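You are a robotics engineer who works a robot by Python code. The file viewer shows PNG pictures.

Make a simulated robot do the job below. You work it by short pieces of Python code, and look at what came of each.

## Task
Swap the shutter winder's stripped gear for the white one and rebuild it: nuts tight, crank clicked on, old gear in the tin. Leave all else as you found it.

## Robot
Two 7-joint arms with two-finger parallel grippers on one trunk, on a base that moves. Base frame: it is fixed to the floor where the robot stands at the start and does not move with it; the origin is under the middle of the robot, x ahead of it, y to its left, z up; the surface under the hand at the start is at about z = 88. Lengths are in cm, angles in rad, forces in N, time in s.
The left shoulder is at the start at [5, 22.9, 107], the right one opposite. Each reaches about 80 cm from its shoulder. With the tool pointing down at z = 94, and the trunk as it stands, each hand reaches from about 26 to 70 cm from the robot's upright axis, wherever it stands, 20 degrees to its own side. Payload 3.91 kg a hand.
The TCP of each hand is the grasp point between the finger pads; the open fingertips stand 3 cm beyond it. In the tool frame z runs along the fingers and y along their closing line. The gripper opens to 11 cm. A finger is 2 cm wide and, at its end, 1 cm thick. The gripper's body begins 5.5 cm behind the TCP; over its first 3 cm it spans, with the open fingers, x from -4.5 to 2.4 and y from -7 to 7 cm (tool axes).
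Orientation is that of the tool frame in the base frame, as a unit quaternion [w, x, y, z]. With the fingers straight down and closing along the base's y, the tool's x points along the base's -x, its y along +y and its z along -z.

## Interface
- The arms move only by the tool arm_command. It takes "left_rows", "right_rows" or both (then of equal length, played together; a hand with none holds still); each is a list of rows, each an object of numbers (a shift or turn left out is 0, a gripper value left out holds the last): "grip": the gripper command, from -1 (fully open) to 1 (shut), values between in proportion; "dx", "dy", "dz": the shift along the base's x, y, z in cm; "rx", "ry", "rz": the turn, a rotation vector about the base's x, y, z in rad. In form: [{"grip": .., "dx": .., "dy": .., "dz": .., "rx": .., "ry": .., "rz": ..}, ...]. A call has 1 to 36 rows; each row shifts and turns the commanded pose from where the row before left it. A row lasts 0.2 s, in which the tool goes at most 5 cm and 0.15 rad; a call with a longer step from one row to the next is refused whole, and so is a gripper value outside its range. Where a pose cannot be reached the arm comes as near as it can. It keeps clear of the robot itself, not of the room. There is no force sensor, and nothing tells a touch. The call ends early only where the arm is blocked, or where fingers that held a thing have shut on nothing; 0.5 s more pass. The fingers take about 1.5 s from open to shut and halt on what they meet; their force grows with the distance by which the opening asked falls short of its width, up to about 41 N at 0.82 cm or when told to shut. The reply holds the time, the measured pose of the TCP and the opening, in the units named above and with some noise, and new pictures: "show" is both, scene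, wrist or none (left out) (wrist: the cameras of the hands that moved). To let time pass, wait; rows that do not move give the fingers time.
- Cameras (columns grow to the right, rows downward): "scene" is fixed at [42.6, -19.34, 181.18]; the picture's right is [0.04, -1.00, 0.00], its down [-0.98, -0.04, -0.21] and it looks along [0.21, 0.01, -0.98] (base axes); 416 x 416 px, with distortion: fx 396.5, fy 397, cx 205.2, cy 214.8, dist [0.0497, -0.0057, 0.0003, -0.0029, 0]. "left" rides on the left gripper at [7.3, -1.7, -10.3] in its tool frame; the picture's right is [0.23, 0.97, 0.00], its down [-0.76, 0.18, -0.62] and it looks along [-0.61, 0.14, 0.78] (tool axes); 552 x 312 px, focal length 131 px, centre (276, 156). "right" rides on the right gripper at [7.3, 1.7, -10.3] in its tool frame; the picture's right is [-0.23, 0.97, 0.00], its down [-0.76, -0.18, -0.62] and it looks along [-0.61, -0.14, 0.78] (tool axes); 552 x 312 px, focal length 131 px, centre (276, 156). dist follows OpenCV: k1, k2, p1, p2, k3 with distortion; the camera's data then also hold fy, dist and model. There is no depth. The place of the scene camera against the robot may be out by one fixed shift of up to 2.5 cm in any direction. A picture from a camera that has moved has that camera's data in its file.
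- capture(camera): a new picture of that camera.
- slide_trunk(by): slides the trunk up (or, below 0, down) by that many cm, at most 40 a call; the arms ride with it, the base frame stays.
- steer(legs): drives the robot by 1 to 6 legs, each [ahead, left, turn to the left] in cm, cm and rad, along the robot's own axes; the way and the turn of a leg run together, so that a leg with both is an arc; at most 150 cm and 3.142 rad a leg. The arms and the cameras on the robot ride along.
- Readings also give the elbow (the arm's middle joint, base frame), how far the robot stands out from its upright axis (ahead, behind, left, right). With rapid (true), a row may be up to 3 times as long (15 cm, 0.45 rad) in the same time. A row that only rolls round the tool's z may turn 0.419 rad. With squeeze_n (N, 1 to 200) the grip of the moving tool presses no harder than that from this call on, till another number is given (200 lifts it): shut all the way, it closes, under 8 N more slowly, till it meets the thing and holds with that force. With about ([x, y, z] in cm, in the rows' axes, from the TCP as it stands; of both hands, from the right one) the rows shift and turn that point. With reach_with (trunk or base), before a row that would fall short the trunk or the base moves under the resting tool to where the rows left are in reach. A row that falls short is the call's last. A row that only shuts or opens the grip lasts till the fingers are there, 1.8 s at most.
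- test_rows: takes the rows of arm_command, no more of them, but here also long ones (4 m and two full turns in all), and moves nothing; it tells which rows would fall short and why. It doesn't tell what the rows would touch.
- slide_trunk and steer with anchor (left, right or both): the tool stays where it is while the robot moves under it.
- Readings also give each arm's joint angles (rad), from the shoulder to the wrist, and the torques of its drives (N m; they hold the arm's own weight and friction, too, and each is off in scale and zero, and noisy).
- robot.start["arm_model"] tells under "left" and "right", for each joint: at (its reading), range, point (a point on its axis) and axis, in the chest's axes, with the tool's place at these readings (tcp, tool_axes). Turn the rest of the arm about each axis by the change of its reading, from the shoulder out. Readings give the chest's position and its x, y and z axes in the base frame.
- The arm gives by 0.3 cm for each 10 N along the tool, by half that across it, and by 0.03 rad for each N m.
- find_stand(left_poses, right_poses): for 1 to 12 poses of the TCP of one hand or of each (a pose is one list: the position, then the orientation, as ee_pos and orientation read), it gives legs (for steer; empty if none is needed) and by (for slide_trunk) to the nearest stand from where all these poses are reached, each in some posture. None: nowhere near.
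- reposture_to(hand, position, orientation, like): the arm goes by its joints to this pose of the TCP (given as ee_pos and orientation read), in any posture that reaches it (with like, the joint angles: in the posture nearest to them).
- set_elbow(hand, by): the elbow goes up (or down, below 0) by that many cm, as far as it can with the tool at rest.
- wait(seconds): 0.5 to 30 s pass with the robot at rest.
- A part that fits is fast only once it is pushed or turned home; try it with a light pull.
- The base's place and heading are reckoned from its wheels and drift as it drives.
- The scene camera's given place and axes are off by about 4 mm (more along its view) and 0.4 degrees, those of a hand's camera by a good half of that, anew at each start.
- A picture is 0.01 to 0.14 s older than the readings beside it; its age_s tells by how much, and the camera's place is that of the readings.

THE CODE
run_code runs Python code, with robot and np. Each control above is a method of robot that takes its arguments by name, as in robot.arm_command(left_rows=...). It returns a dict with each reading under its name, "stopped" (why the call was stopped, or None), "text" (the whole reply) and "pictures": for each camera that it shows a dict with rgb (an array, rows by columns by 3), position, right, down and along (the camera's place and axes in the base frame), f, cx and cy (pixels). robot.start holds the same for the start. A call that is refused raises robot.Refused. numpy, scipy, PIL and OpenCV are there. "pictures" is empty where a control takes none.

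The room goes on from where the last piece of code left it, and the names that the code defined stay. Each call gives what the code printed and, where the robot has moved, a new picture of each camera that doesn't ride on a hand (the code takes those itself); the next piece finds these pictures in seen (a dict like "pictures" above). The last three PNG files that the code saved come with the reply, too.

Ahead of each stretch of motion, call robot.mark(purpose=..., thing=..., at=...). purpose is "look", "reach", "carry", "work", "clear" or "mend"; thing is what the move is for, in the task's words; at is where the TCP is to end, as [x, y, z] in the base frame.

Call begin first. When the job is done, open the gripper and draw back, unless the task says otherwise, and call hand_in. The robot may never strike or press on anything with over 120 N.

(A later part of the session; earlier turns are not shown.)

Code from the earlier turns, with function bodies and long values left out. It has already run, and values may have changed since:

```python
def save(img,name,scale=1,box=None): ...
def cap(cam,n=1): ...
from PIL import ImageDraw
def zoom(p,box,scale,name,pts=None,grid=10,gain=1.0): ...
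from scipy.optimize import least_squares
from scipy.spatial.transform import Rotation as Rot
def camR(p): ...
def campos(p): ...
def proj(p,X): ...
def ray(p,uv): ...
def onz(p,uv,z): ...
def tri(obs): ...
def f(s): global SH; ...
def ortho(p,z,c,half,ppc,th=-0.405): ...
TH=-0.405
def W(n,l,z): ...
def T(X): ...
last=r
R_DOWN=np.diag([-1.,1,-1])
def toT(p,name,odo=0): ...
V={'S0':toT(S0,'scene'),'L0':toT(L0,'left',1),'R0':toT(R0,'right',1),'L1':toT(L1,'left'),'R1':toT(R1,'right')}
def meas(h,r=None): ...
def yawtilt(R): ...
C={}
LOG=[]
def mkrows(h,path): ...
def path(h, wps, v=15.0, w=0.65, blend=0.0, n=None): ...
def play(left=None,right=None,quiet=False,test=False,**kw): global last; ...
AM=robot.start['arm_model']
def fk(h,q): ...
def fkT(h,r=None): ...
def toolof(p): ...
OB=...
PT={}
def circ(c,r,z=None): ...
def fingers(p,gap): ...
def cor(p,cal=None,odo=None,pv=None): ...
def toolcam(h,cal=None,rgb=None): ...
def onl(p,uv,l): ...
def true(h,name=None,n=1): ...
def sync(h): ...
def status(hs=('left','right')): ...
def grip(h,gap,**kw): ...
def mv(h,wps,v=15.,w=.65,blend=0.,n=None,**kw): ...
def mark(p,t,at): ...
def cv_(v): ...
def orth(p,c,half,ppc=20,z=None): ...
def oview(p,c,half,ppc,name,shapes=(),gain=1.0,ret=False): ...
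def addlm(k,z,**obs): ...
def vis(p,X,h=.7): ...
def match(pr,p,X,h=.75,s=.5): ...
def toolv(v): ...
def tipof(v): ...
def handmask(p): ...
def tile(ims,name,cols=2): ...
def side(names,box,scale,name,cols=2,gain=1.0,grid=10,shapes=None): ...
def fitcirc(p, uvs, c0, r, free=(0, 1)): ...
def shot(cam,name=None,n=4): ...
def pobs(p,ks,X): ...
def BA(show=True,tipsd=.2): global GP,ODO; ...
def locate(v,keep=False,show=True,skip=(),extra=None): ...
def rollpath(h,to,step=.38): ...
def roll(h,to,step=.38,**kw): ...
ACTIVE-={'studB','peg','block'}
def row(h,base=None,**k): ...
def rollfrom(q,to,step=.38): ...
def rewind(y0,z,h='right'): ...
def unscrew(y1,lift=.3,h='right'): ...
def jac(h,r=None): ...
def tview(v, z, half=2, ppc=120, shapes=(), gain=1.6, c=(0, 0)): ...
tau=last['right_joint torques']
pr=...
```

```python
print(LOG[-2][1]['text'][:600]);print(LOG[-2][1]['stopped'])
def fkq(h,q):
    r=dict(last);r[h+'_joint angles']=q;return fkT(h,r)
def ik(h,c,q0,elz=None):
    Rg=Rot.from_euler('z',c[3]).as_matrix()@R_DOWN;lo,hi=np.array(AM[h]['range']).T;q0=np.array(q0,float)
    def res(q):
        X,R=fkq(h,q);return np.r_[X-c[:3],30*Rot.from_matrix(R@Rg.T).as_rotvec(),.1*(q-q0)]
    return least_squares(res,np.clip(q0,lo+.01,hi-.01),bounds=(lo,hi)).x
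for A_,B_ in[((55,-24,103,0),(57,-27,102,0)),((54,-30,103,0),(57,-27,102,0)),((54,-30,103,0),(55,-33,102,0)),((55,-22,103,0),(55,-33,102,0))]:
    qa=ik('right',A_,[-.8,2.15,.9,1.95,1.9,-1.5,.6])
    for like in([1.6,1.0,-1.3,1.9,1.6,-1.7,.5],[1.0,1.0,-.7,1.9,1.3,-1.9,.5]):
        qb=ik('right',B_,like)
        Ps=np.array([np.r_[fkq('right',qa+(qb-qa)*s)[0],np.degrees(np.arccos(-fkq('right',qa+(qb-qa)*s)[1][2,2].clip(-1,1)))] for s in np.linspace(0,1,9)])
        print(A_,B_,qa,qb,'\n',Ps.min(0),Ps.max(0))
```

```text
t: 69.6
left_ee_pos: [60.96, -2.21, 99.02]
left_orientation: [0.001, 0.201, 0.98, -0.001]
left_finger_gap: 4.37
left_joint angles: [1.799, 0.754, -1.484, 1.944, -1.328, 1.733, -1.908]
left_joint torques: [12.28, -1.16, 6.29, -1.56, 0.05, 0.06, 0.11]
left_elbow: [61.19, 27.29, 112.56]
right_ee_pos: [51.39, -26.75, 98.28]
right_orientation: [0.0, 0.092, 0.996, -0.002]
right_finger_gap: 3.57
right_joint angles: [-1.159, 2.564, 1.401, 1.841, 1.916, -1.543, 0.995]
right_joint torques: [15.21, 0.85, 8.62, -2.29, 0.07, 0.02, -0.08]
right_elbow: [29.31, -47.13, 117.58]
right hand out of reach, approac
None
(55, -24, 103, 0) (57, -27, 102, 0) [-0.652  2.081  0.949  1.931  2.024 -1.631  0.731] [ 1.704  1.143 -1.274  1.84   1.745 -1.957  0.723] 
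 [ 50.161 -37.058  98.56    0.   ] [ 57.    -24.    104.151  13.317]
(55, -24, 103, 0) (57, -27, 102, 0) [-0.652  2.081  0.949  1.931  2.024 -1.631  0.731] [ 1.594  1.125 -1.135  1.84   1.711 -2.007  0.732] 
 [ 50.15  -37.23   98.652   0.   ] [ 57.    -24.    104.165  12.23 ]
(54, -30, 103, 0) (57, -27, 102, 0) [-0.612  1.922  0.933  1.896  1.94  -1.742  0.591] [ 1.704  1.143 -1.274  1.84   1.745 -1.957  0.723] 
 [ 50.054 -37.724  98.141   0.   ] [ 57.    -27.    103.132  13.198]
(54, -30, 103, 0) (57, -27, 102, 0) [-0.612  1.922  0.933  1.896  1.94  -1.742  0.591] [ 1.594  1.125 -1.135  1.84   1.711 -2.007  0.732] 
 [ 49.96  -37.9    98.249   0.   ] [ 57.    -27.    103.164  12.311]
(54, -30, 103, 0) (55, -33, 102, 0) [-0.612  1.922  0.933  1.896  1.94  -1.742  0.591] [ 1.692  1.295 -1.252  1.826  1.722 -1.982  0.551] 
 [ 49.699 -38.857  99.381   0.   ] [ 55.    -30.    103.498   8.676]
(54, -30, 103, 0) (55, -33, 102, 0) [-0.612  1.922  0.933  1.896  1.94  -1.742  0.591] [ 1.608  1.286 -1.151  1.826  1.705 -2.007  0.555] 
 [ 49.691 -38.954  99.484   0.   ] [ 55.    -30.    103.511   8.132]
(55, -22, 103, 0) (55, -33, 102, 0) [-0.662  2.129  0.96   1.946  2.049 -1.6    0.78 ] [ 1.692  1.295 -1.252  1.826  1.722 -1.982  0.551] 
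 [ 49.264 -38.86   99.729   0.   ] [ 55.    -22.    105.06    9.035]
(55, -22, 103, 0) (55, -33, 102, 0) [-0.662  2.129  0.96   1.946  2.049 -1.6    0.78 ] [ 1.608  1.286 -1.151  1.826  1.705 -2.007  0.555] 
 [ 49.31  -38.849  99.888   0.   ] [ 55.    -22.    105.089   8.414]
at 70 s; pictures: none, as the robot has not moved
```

```python
def play(left=None,right=None,quiet=False,test=False,**kw):
    global last
    ps={h:np.array(p) for h,p in(('left',left),('right',right)) if p is not None}
    N=max(len(p) for p in ps.values())
    for h in ps: ps[h]=np.vstack([ps[h]]+[ps[h][-1:]]*(N-len(ps[h])))
    for i in range(0,N,36):
        rows={h+'_rows':mkrows(h,p[i:i+36]) for h,p in ps.items()}
        tx=robot.test_rows(**rows)['text']
        if test: print(tx);return
        if 'would fall short' in tx: raise RuntimeError(tx)
        r=robot.arm_command(**rows,**kw);last=r
        for h,p in ps.items(): C[h]=p[i:i+36][-1].copy()
        LOG.append(({h:C[h].copy() for h in C},{k:v for k,v in r.items() if k!='pictures'}))
        ex=[l for l in r['text'].split('\n') if l.split(':')[0] not in r]
        if ex: print('NOTE',ex)
        if r['stopped'] or 'out of reach' in r['text']:
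            print(r['text']); status(list(ps)); raise RuntimeError('stopped')
    if not quiet: status(list(ps))
def tipof(v):
    X,R=toolv(v);y,t=yawtilt(R);y0=V[v].get('C',[0,0,0,0])[3];y=y0+(y-y0+np.pi)%(2*np.pi)-np.pi
    return np.r_[X+3*R[:,2]+[0,0,3],y]
def quat(psi):
    q=Rot.from_matrix(Rot.from_euler('z',TH+psi).as_matrix()@R_DOWN).as_quat();return [float(a) for a in(q[3],q[0],q[1],q[2])]
C['right'][:4]=tipof('R21');V['R21'].pop('C')
mark('reach','left nut',(58.02,2.6,95.78))
pr=path('right',[(57.5,-8,101.5),(55,-22,103.5,0)],v=18,blend=.12)
pl=path('left',[(58.1,2.66,98.6,-.62,3.4),(None,None,97.7,-.648)],v=[11,5],blend=.12)
play(pl,pr)
mark('mend','right arm posture',(55,-32,101))
r=robot.reposture_to(hand='right',position=[float(a) for a in W(55,-32,101)],orientation=quat(0),like=[1.9,1.27,-1.5,1.85,1.75,-1.8,.55]);last=r
print(r['text']);C['right'][:4]=[55,-32,101,0];status()
shot('left','L22',6);shot('right','R22',6);locate('L22',keep=True);locate('R22')
zoom(V['L22'],(100,0,400,190),4.6,'a.png',[proj(cv_('L22'),PT[k]) for k in ACTIVE],gain=1.3)
zoom(V['R22'],(300,0,552,190),5,'b.png')
```

```text
left cmd [58.1    2.66  97.7   -0.648  3.4  ] true [58.079  2.45  97.564 -0.643] err [-0.021 -0.21  -0.136  0.005] tilt [-0.003  0.003] gap 3.49 
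   q [1.761, 0.143, -1.492, 1.543, -1.382, 1.684, -2.349] tau [13.83, 1.21, 6.66, -1.3, -0.01, -0.08, 0.07]
right cmd [ 55.  -22.  103.5   0.    3.6] true [ 55.079 -22.094 103.575  -0.002] err [ 0.079 -0.094  0.075 -0.002] tilt [0.002 0.001] gap 3.57 
   q [-0.773, 2.096, 1.11, 1.934, 2.007, -1.669, 0.803] tau [10.59, 5.27, 8.58, -2.61, 0.04, 0.0, -0.02]
t 73.1 stopped None
t: 78.3
left_ee_pos: [54.41, -20.48, 97.72]
left_orientation: [0.0, 0.499, 0.866, 0.0]
left_finger_gap: 3.49
left_joint angles: [1.763, 0.145, -1.497, 1.546, -1.382, 1.677, -2.347]
left_joint torques: [13.14, 0.92, 6.66, -0.73, 0.06, -0.02, 0.06]
left_elbow: [60.11, 8.62, 113.07]
right_ee_pos: [37.88, -51.18, 100.97]
right_orientation: [-0.002, 0.201, 0.98, 0.001]
right_finger_gap: 3.57
right_joint angles: [1.787, 1.297, -1.405, 1.85, 1.742, -1.916, 0.572]
right_joint torques: [10.56, -1.97, 8.75, -0.81, -0.05, -0.04, -0.03]
right_elbow: [9.98, -53.66, 109.94]
trunk travel left (down, up): [-29.0, 21.3]
robot x, y, heading: [17.88, -0.13, -0.419]
stands out: [47.1, 29.5, 30.8, 58.5]
chest position: [17.73, -0.07, 107.14]
chest axes: [[0.9125, -0.4091, -0.0001], [0.4091, 0.9125, 0.0], [0.0001, 0.0, 1.0]]
left cmd [58.1    2.66  97.7   -0.648  3.4  ] true [58.1    2.477 97.554 -0.642] err [ 0.    -0.183 -0.146  0.006] tilt [-0.002  0.001] gap 3.49 
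   q [1.763, 0.145, -1.497, 1.546, -1.382, 1.677, -2.347] tau [13.14, 0.92, 6.66, -0.73, 0.06, -0.02, 0.06]
right cmd [ 55.  -32.  101.    0.    3.6] true [ 54.946 -32.062 100.989   0.002] err [-0.054 -0.062 -0.011  0.002] tilt [-0.005  0.001] gap 3.57 
   q [1.787, 1.297, -1.405, 1.85, 1.742, -1.916, 0.572] tau [10.56, -1.97, 8.75, -0.81, -0.05, -0.04, -0.03]
t 78.3 stopped None
L22 5 lm {'frNR': [-0.8, -0.0]} pv [ 0.103 -0.029 -0.149] -> tip [58.016  2.616 97.644 -0.642] tip-cmd [-0.084 -0.044 -0.056  0.006]
R22 7 lm {} pv [ 0.04   0.009 -0.029] -> tip [ 54.941 -32.017 101.016  -0.   ] tip-cmd [-0.059 -0.017  0.016 -0.   ]
at 78 s; pictures: scene, a.png, b.png
```

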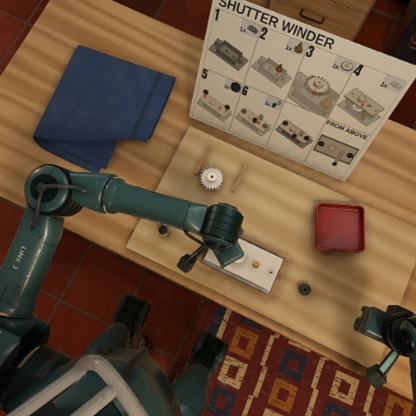

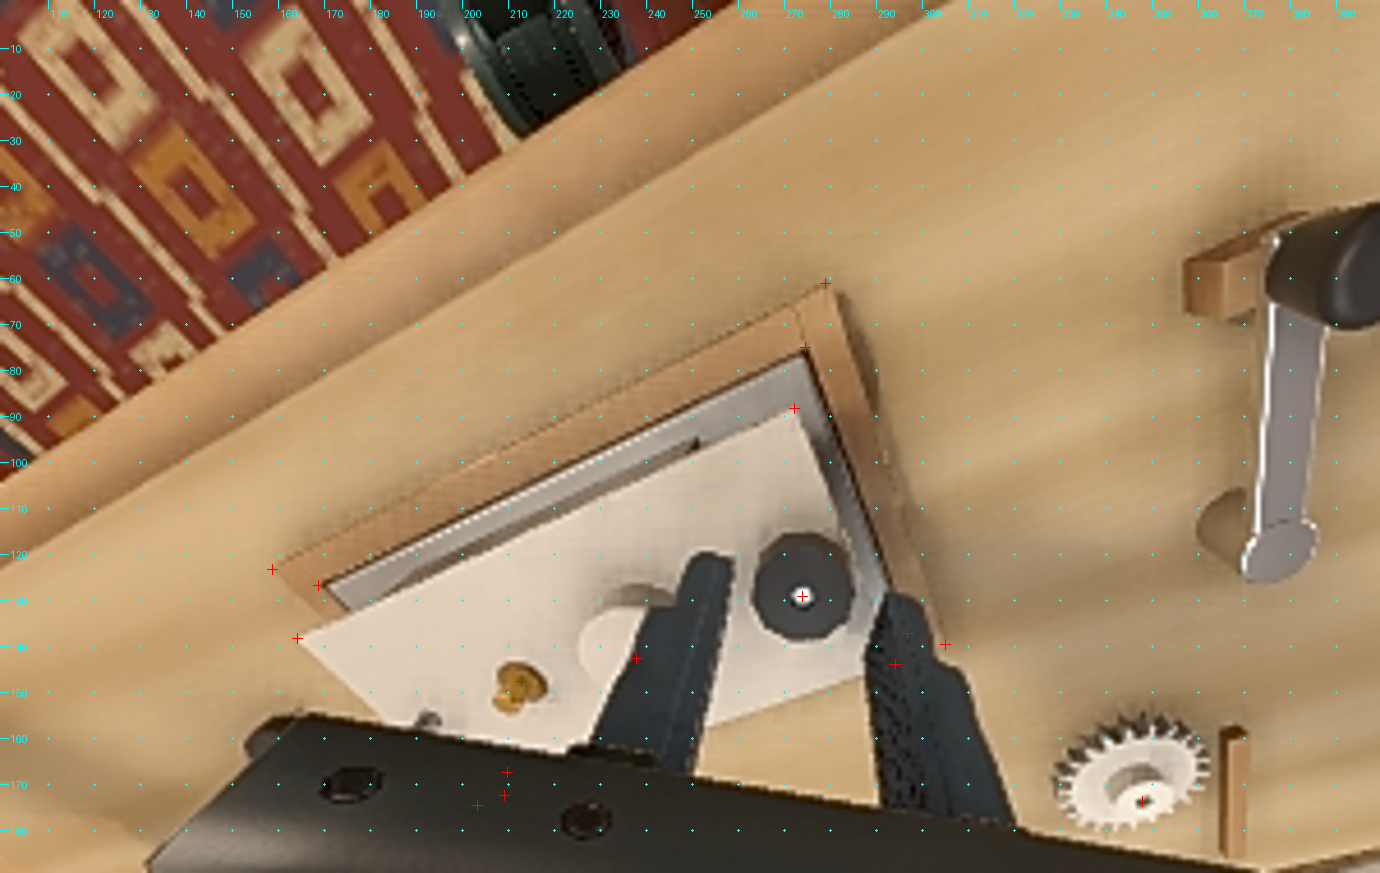

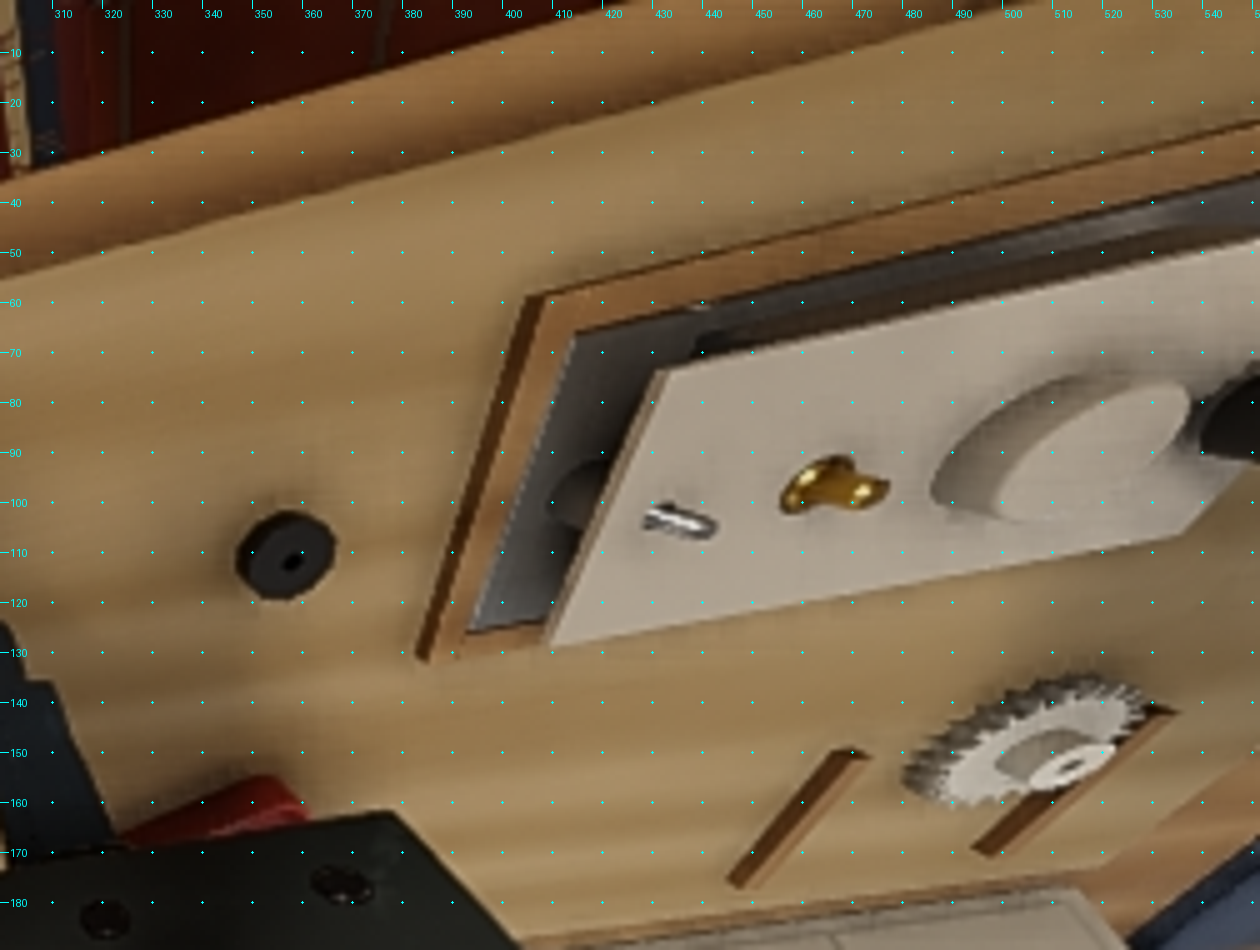

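```python
mark('reach','left nut',(58.02,2.6,95.78))
mv('left',[(58.1,2.65,95.8)],v=3)
shot('left','L23');t=locate('L23')
assert np.hypot(*(t[:2]-PT['studA'][:2]))<.15
mark('work','left nut',(58.02,2.6,96.1))
ACTIVE-={'studA'}
unscrew(4.5,.1,'left');nA=1
shot('left','LA1');locate('LA1');shot('right','RA1')
side(['L23','LA1'],(225,85,325,165),7,'a.png',gain=1.6)
side(['R22','RA1'],(375,15,552,150),4.2,'b.png')
```

```text
left cmd [58.1    2.65  95.8   -0.648  3.4  ] true [57.972  2.49  95.628 -0.642] err [-0.128 -0.16  -0.172  0.006] tilt [-0.002  0.002] gap 3.49 
   q [1.73, 0.152, -1.52, 1.566, -1.412, 1.648, -2.342] tau [13.62, 0.88, 6.59, -0.58, 0.02, -0.03, 0.02]
t 79.6 stopped None
L23 4 lm {} pv [ 0.178 -0.015 -0.055] -> tip [57.998  2.675 95.659 -0.643] tip-cmd [-0.102  0.025 -0.141  0.005]
left cmd [58.1   2.65 95.9   4.5   0.  ] true [58.106  2.63  95.579  4.508] err [ 0.006 -0.02  -0.321  0.008] tilt [0.003 0.002] gap 2.58 
   q [2.066, 0.103, -1.915, 1.567, -1.061, 1.321, 2.697] tau [14.67, 2.21, 6.27, -3.06, -0.08, -0.08, 0.12]
t 83.7 stopped None
LA1 4 lm {'frFL': [-0.6, -0.0]} pv [-0.049  0.064 -0.166] -> tip [58.074  2.685 95.747  4.509] tip-cmd [-0.026  0.035 -0.153  0.009]
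at 84 s; pictures: scene, a.png, b.png
```

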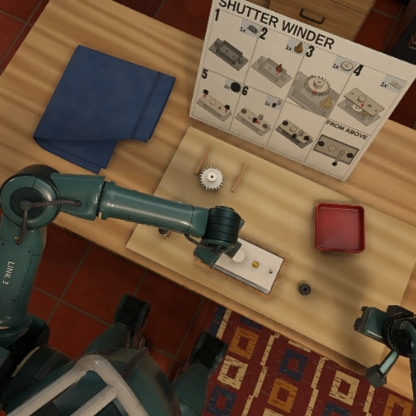

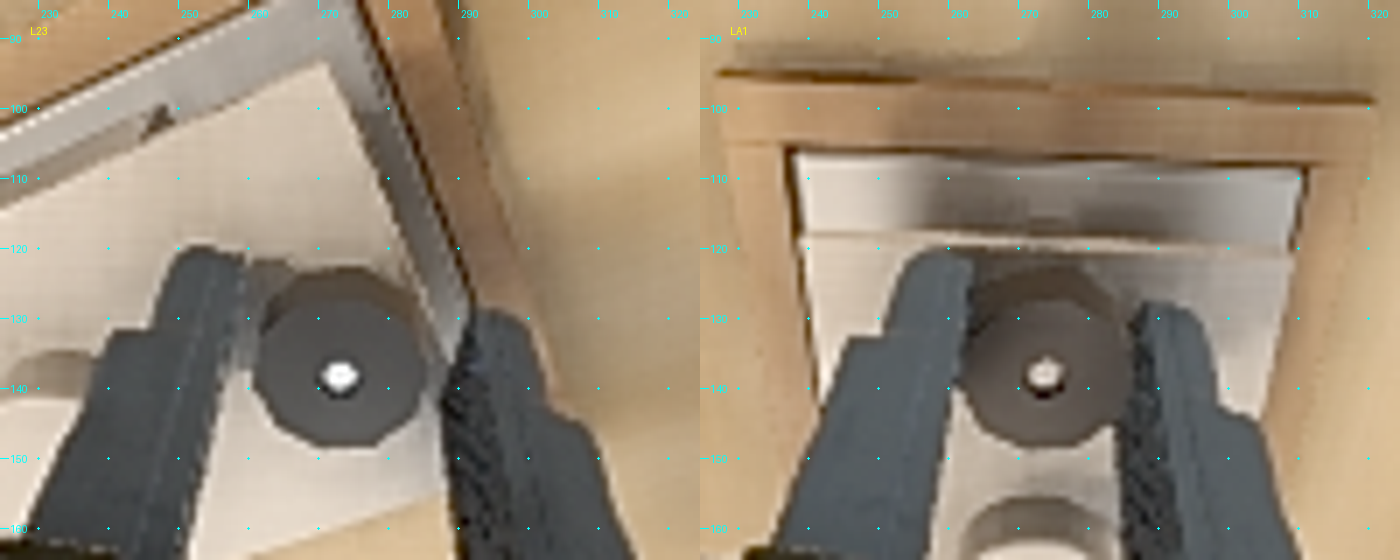

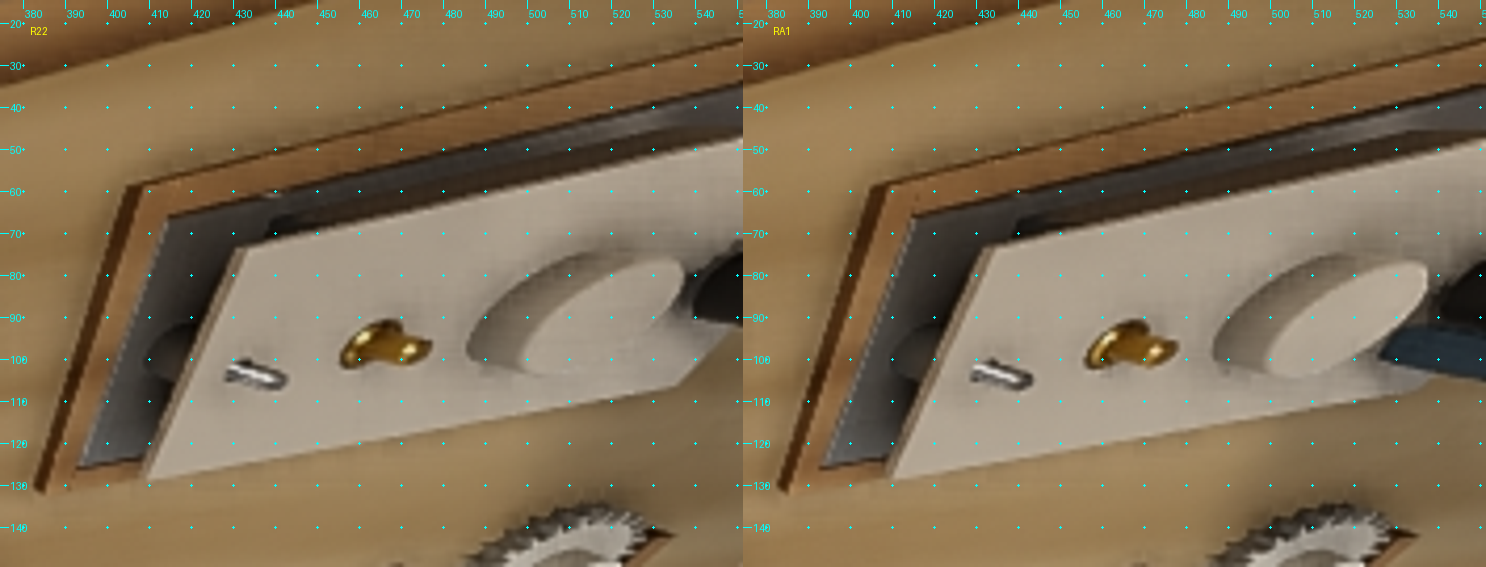

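```python
OB['LA1']=dict(frNL=(226.6,95.2),frFL=(321.4,99.4),inNL=(236.2,105.2),inFL=(311.6,108.2),covNL=(238.6,118.8),covFL=(309.4,121.4))
for k in range(4):
    rewind(-1.155,95.84+.09*nA,'left');unscrew(4.5,.33,'left');nA+=1
    shot('left','LA%d'%nA);t=locate('LA%d'%nA);tau=last['left_joint torques']
    if tau[0]<15.5 and t[2]-C['left'][2]>-.2: break
print(nA)
shot('right','RA5')
side(['LA%d'%i for i in range(2,nA+1)],(225,85,325,165),7,'a.png',gain=1.6)
side(['R22','RA5'],(375,15,552,150),4.2,'b.png')
```

```text
left cmd [58.1   2.65 96.26  4.5   0.  ] true [58.138  2.601 95.848  4.506] err [ 0.038 -0.049 -0.412  0.006] tilt [ 0.002 -0.002] gap 2.57 
   q [2.073, 0.106, -1.915, 1.569, -1.056, 1.319, 2.691] tau [15.68, 3.23, 7.01, -4.11, -0.11, -0.43, 0.12]
t 92.2 stopped None
LA2 7 lm {} pv [-0.074 -0.033 -0.183] -> tip [58.09   2.756 95.961  4.508] tip-cmd [-0.01   0.106 -0.299  0.008]
left cmd [58.1   2.65 96.35  4.5   0.  ] true [58.119  2.655 95.901  4.507] err [ 0.019  0.005 -0.449  0.007] tilt [-0.001  0.001] gap 2.56 
   q [2.08, 0.101, -1.922, 1.564, -1.044, 1.319, 2.686] tau [16.82, 2.97, 7.18, -4.49, -0.04, 0.06, 0.1]
t 100.7 stopped None
LA3 7 lm {} pv [-0.083  0.064 -0.129] -> tip [58.065  2.691 96.037  4.509] tip-cmd [-0.035  0.041 -0.313  0.009]
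left cmd [58.1   2.65 96.44  4.5   0.  ] true [58.02   2.582 96.128  4.505] err [-0.08  -0.068 -0.312  0.005] tilt [-0.003  0.   ] gap 2.57 
   q [2.079, 0.105, -1.918, 1.562, -1.044, 1.321, 2.683] tau [17.17, 3.64, 7.33, -4.83, -0.49, -0.51, 0.15]
t 109.1 stopped None
LA4 7 lm {} pv [ 0.021 -0.083 -0.073] -> tip [58.062  2.711 96.124  4.505] tip-cmd [-0.038  0.061 -0.316  0.005]
left cmd [58.1   2.65 96.53  4.5   0.  ] true [58.172  2.71  96.352  4.506] err [ 0.072  0.06  -0.178  0.006] tilt [ 0.005 -0.001] gap 2.58 
   q [2.082, 0.106, -1.911, 1.564, -1.047, 1.328, 2.686] tau [13.83, 1.88, 5.63, -2.86, 0.05, -0.06, 0.03]
t 117.8 stopped None
LA5 7 lm {} pv [-0.102  0.072 -0.087] -> tip [58.097  2.712 96.461  4.506] tip-cmd [-0.003  0.062 -0.069  0.006]
5
at 118 s; pictures: scene, a.png, b.png
```

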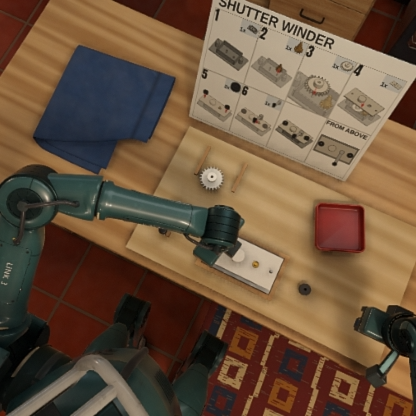

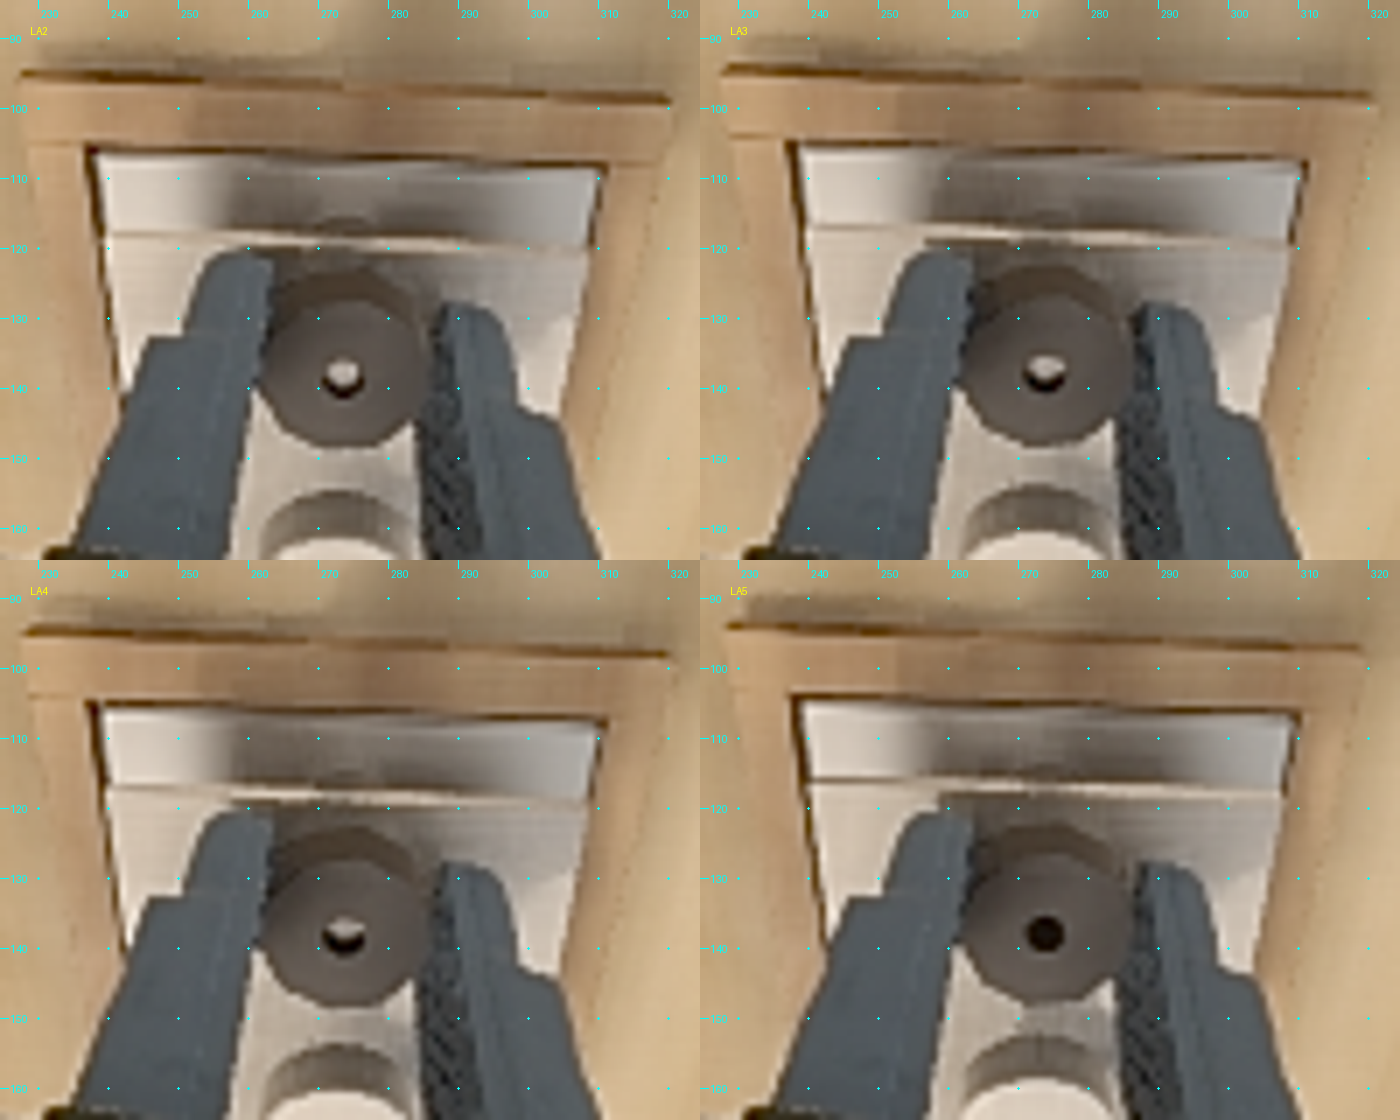

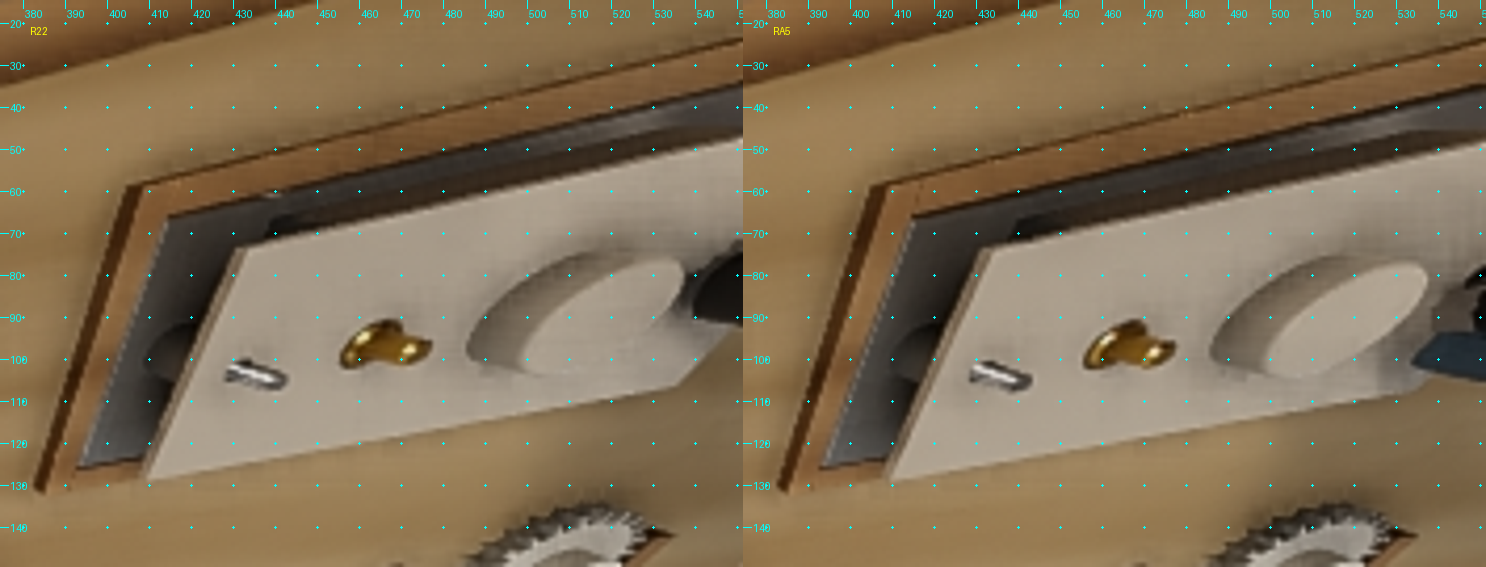

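```python
mark('carry','left nut',(58,9.7,92.25))
mv('left',[(None,None,98.3),(58.1,8.7,98.3,4.45),(58.1,9.75,96),(None,None,93.1),(None,None,92.33)],v=[3,10,8,8,2.5],blend=.1)
shot('left','L24')
side(['LA5','L24'],(175,55,375,185),3.7,'a.png',gain=1.3)
```

```text
left cmd [58.1   9.75 92.33  4.45  0.  ] true [58.065  9.792 92.4    4.455] err [-0.035  0.042  0.07   0.005] tilt [-0.001 -0.001] gap 2.58 
   q [2.054, 0.309, -2.0, 1.768, -1.148, 1.241, 2.621] tau [11.76, -0.72, 5.31, -2.33, 0.0, -0.12, 0.13]
t 120.4 stopped None
at 120 s; pictures: scene, a.png
```

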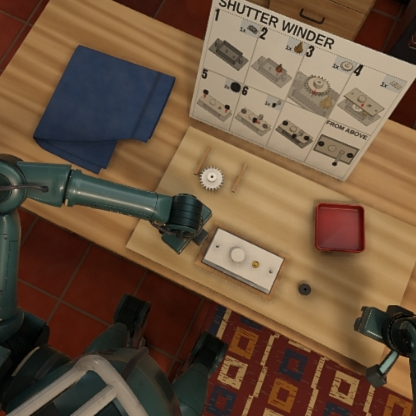

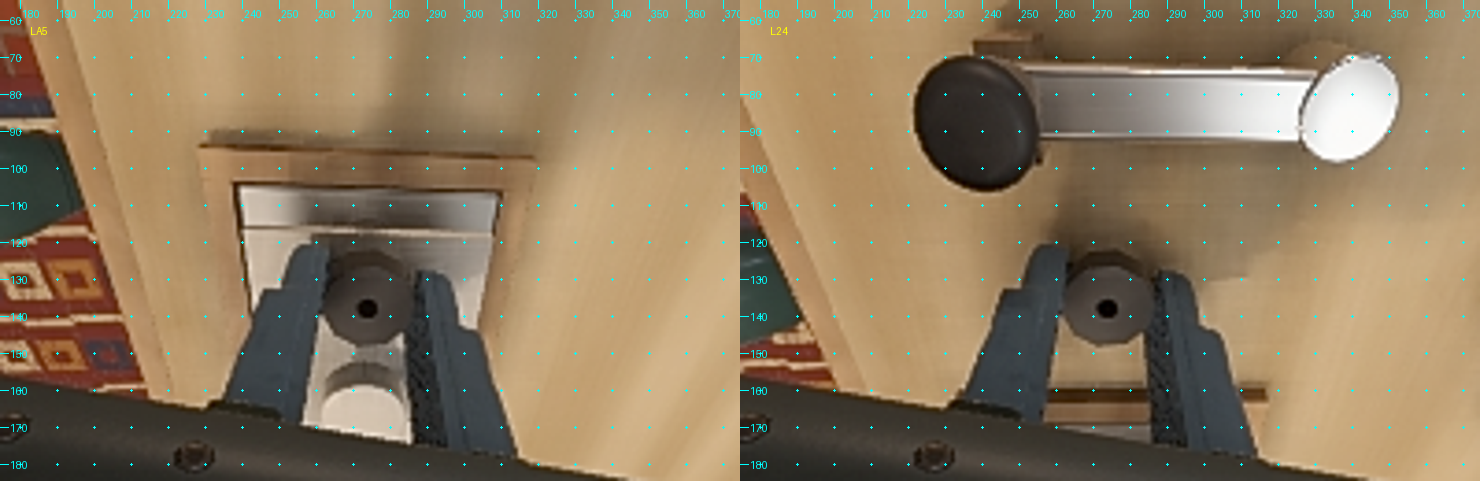

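```python
NUTA=C['left'].copy()
mark('clear','left nut',(58,9.7,96))
grip('left',3.8,quiet=True);shot('left','L25')
mark('reach','cover',(57.95,-2.38,95.6))
mv('left',[(None,None,96),(58.05,7.5,98.4,4.2,4.2),(58.02,-2.38,98.4,3.2),(None,None,97.5,3.125)],v=[9,9,10,5],w=.7,blend=.1)
shot('left','L26',6);shot('right','R26');ACTIVE-={'studA'};locate('L26',keep=True)
zoom(V['L26'],(170,40,400,185),6,'a.png',[proj(cv_('L26'),PT[k]) for k in ACTIVE]+[proj(cv_('L26'),circ(PT['knob'],1.5))],gain=1.2)
side(['L24','L25'],(175,55,375,185),3.7,'b.png',gain=1.3)
```

```text
left cmd [58.02  -2.38  97.5    3.125  4.2  ] true [57.975 -2.38  97.455  3.128] err [-0.045  0.    -0.045  0.003] tilt [-0.001 -0.003] gap 4.06 
   q [1.943, -0.017, -1.723, 1.391, -1.173, 1.487, 1.367] tau [13.69, 1.97, 5.98, -2.65, -0.05, -0.1, 0.08]
t 124.1 stopped None
L26 4 lm {'frFR': [-1.5, -0.3]} pv [ 0.025 -0.108 -0.024] -> tip [58.085 -2.38  97.402  3.127] tip-cmd [ 0.065 -0.    -0.098  0.002]
at 124 s; pictures: scene, a.png, b.png
```

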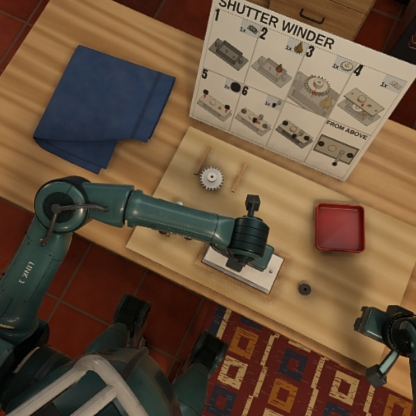

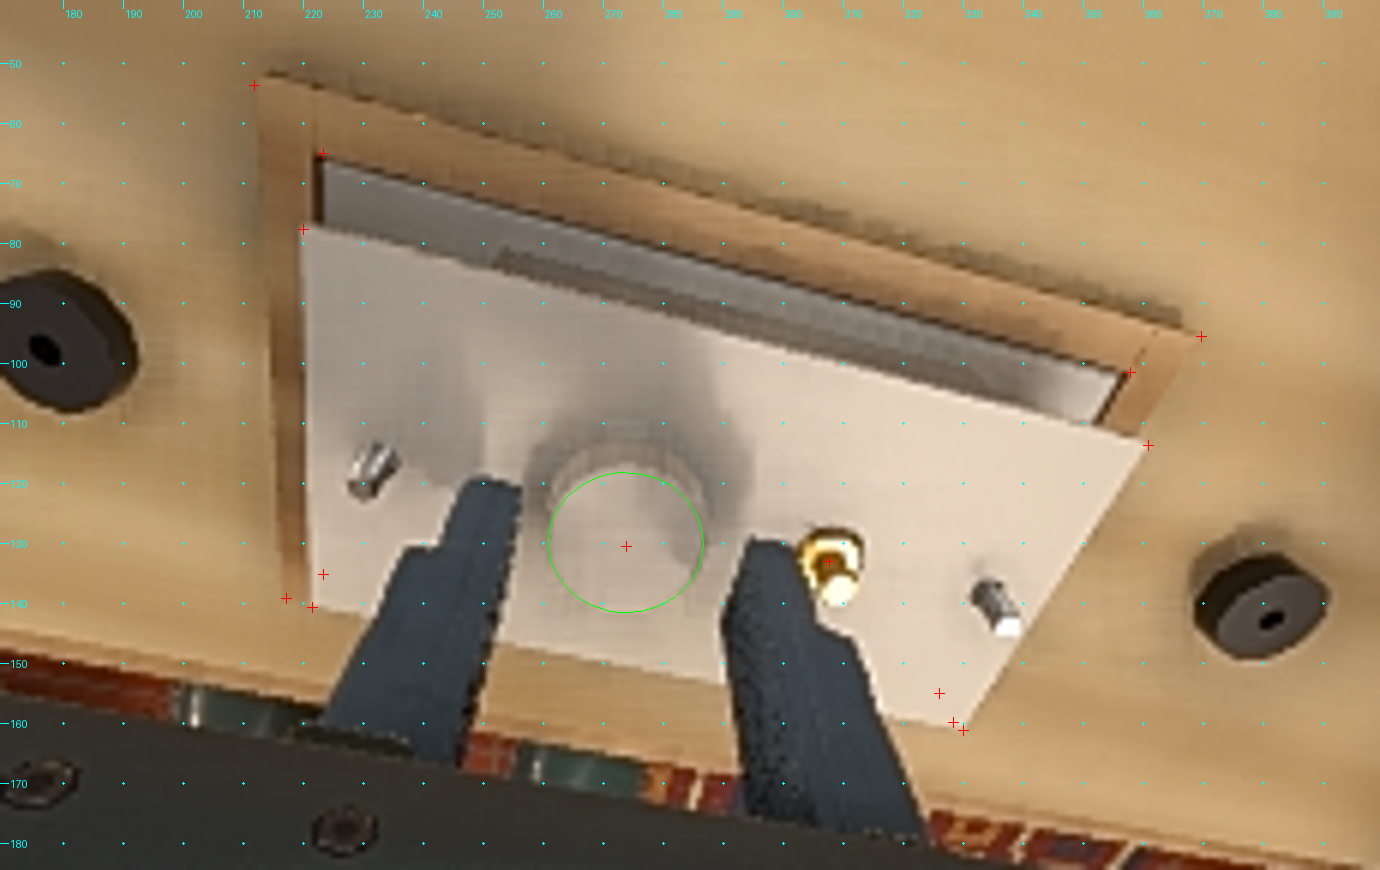

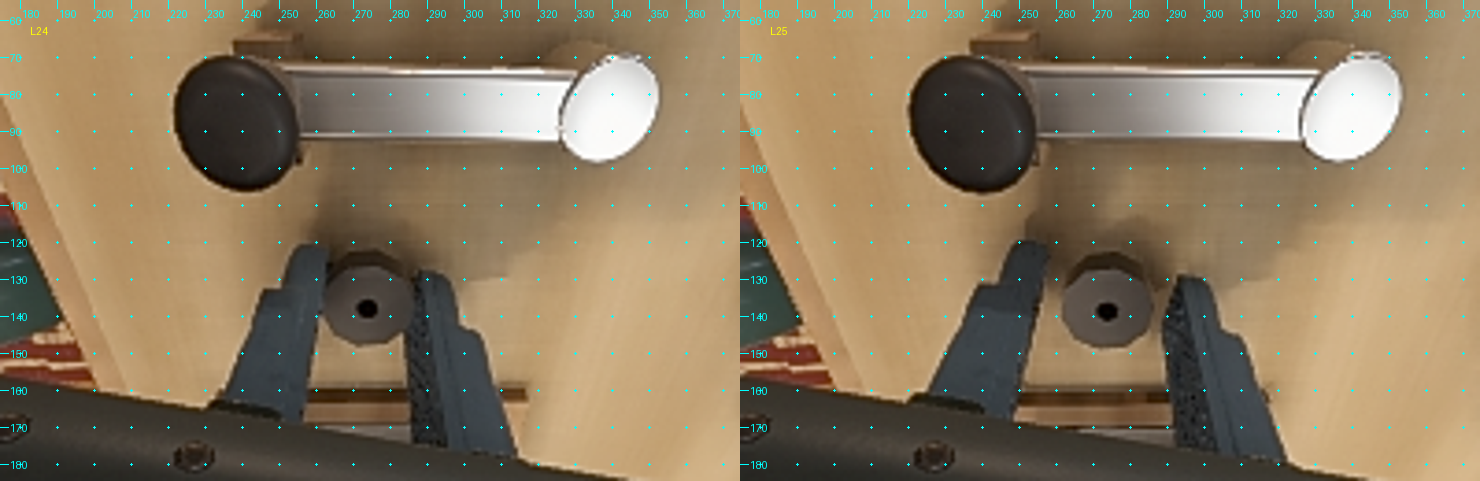

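```python
p=path('left',[(58.0,-2.39,95.74)],v=3)
play(left=p,quiet=True);shot('left','L27',8)
grip('left',0);shot('left','L28',8);shot('right','R28',8);COV=C['left'].copy()
mark('carry','cover',(55,24,100))
mv('left',[(None,None,97.95)],v=1.6)
shot('left','L29',8);shot('right','R29',8)
side(['L27','L28','L29'],(195,35,395,185),3.7,'a.png',gain=1.1)
side(['R28','R29'],(375,15,552,150),4.2,'b.png')
```

```text
left cmd [58.    -2.39  95.74   3.125  0.   ] true [57.899 -2.378 95.584  3.13 ] err [-0.101  0.012 -0.156  0.005] tilt [-0.002 -0.004] gap 3.02 
   q [1.918, -0.016, -1.744, 1.412, -1.196, 1.456, 1.382] tau [13.3, 2.33, 6.1, -2.37, 0.05, 0.05, 0.07]
t 126.0 stopped None
left cmd [58.    -2.39  97.95   3.125  0.   ] true [57.852 -2.381 97.797  3.127] err [-0.148  0.009 -0.153  0.002] tilt [-0.002 -0.003] gap 3.02 
   q [1.95, -0.016, -1.716, 1.391, -1.168, 1.496, 1.37] tau [13.98, 1.98, 6.48, -3.01, 0.08, 0.03, 0.02]
t 128.0 stopped None
at 128 s; pictures: scene, a.png, b.png
```

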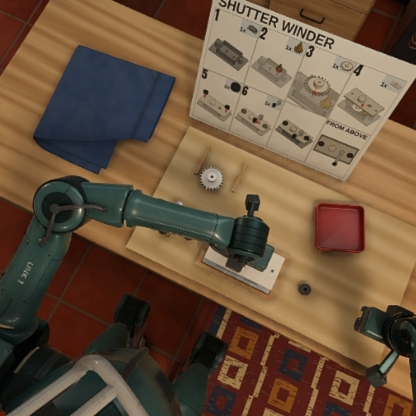

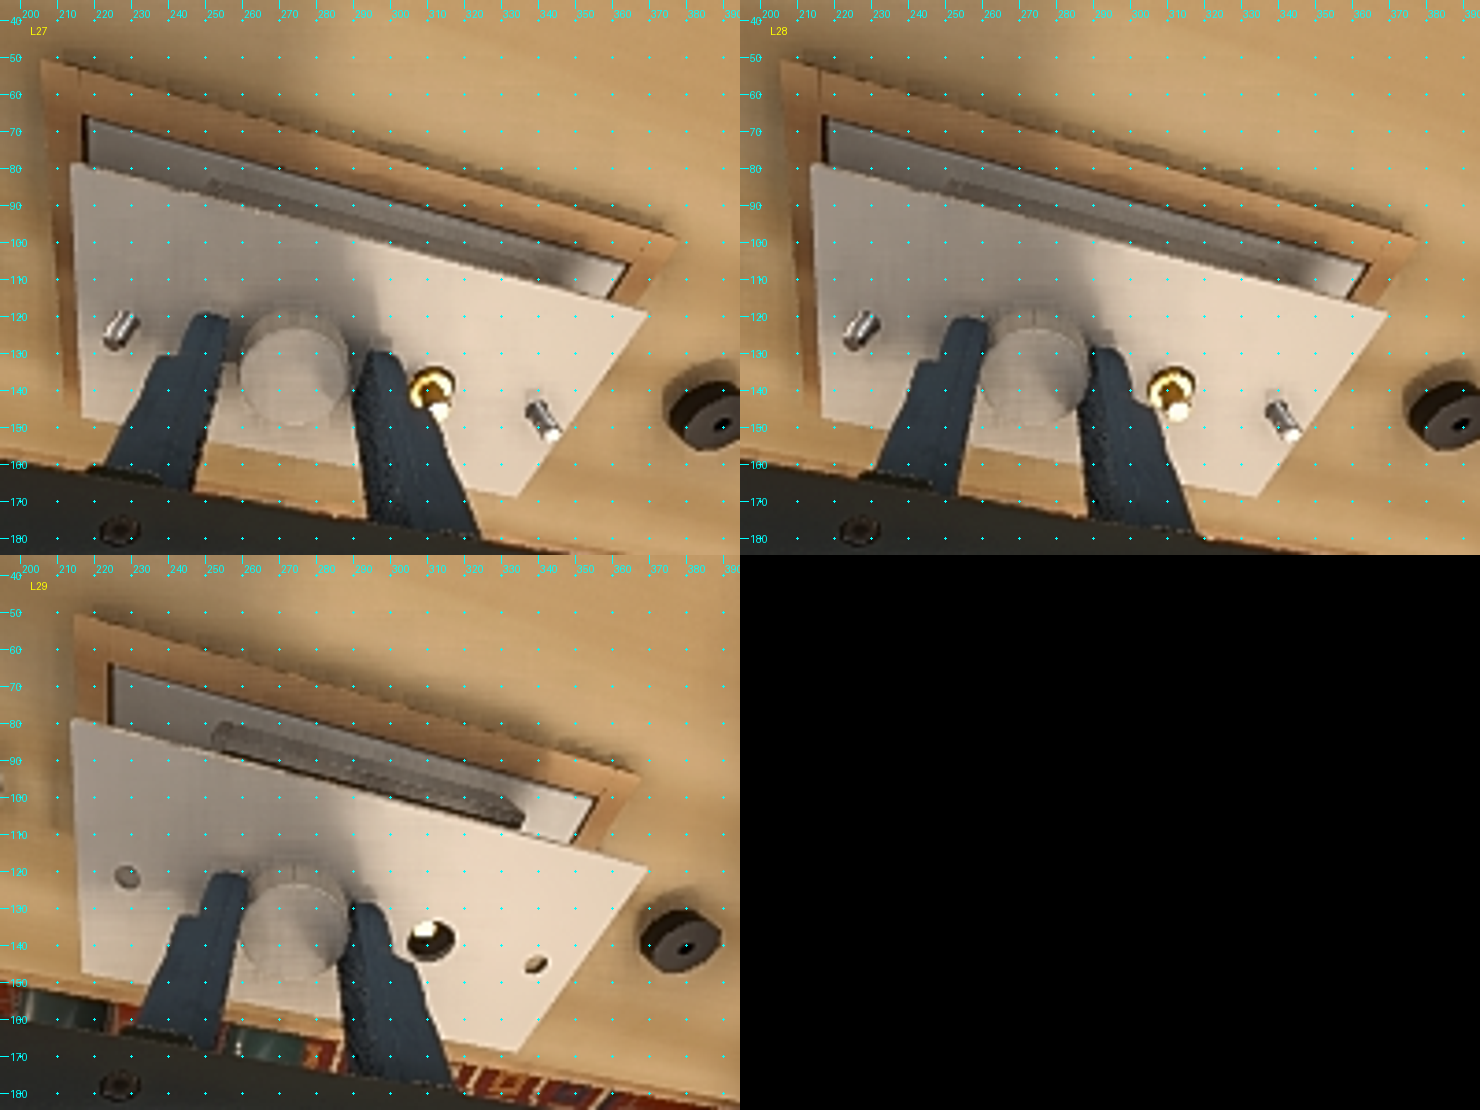

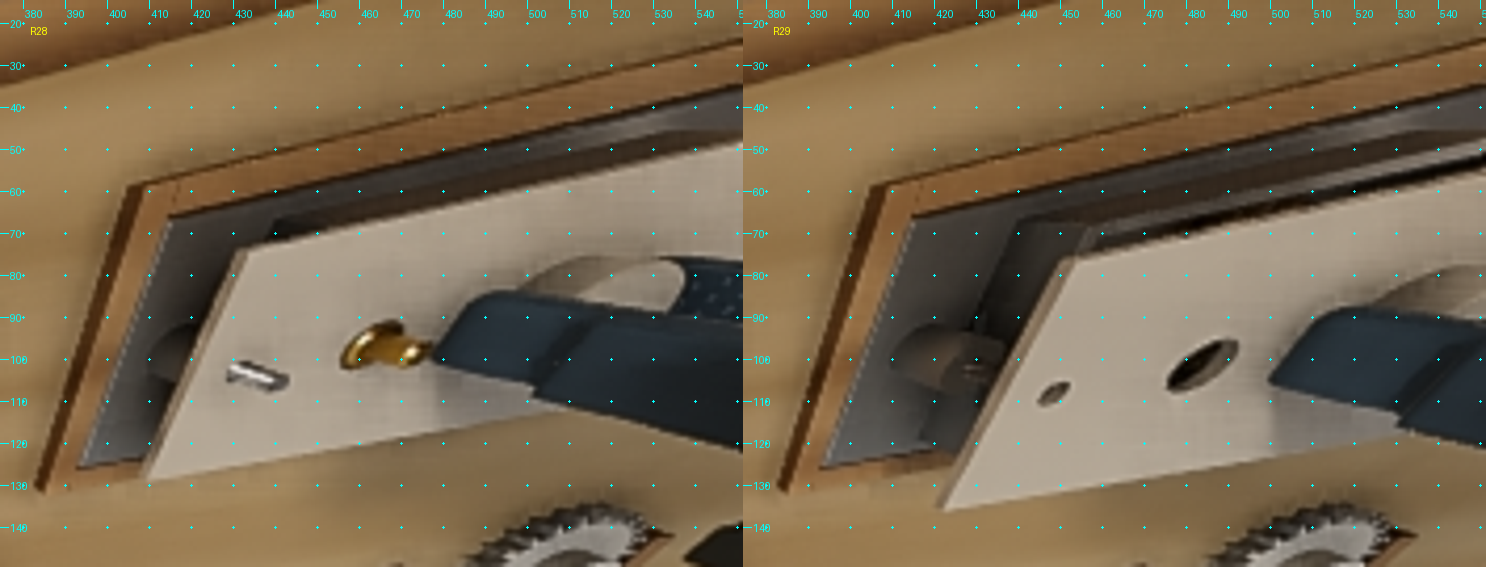

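```python
COV2=C['left'].copy()
ACTIVE-={'covNL','covNR','covFL','covFR','hole','knob'}
mark('reach','stripped gear',(57.9,-2.4,94.2))
pl=path('left',[(None,None,99.6),(57.5,2,100.6),(55,25,100.6)],v=[8,14,16],blend=.12)
pr=path('right',[(57.95,-2.4,99,1.56,3.6)],v=11,blend=.15)
print(len(pl),len(pr))
play(pl,pr)
shot('right','R30',8);shot('left','L30',4);locate('R30',keep=True)
zoom(V['R30'],(190,10,370,185),7,'a.png',[proj(cv_('R30'),PT[k]) for k in ACTIVE],gain=1.5)
zoom(V['R30'],(0,0,552,312),2.5,'b.png',grid=0)
```

```text
13 17
left cmd [ 55.     25.    100.6     3.125   0.   ] true [ 54.843  25.046 100.489   3.13 ] err [-0.157  0.046 -0.111  0.005] tilt [-0.001 -0.003] gap 3.02 
   q [2.075, 0.862, -1.747, 2.021, -1.183, 1.62, 1.147] tau [11.0, -2.48, 6.32, -2.17, 0.04, -0.05, 0.09]
right cmd [57.95 -2.4  99.    1.56  3.6 ] true [57.874 -2.45  99.089  1.56 ] err [-0.076 -0.05   0.089 -0.   ] tilt [-0.005 -0.002] gap 3.57 
   q [1.74, 0.515, -1.424, 1.798, 1.772, -1.765, -0.262] tau [15.14, 0.02, 9.43, -0.72, 0.01, 0.0, -0.01]
t 132.0 stopped None
R30 2 lm {'frFR': [1.0, 4.1]} pv [-0.018 -0.023  0.057] -> tip [57.893 -2.435 99.031  1.559] tip-cmd [-0.057 -0.035  0.031 -0.001]
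at 132 s; pictures: scene, a.png, b.png
```

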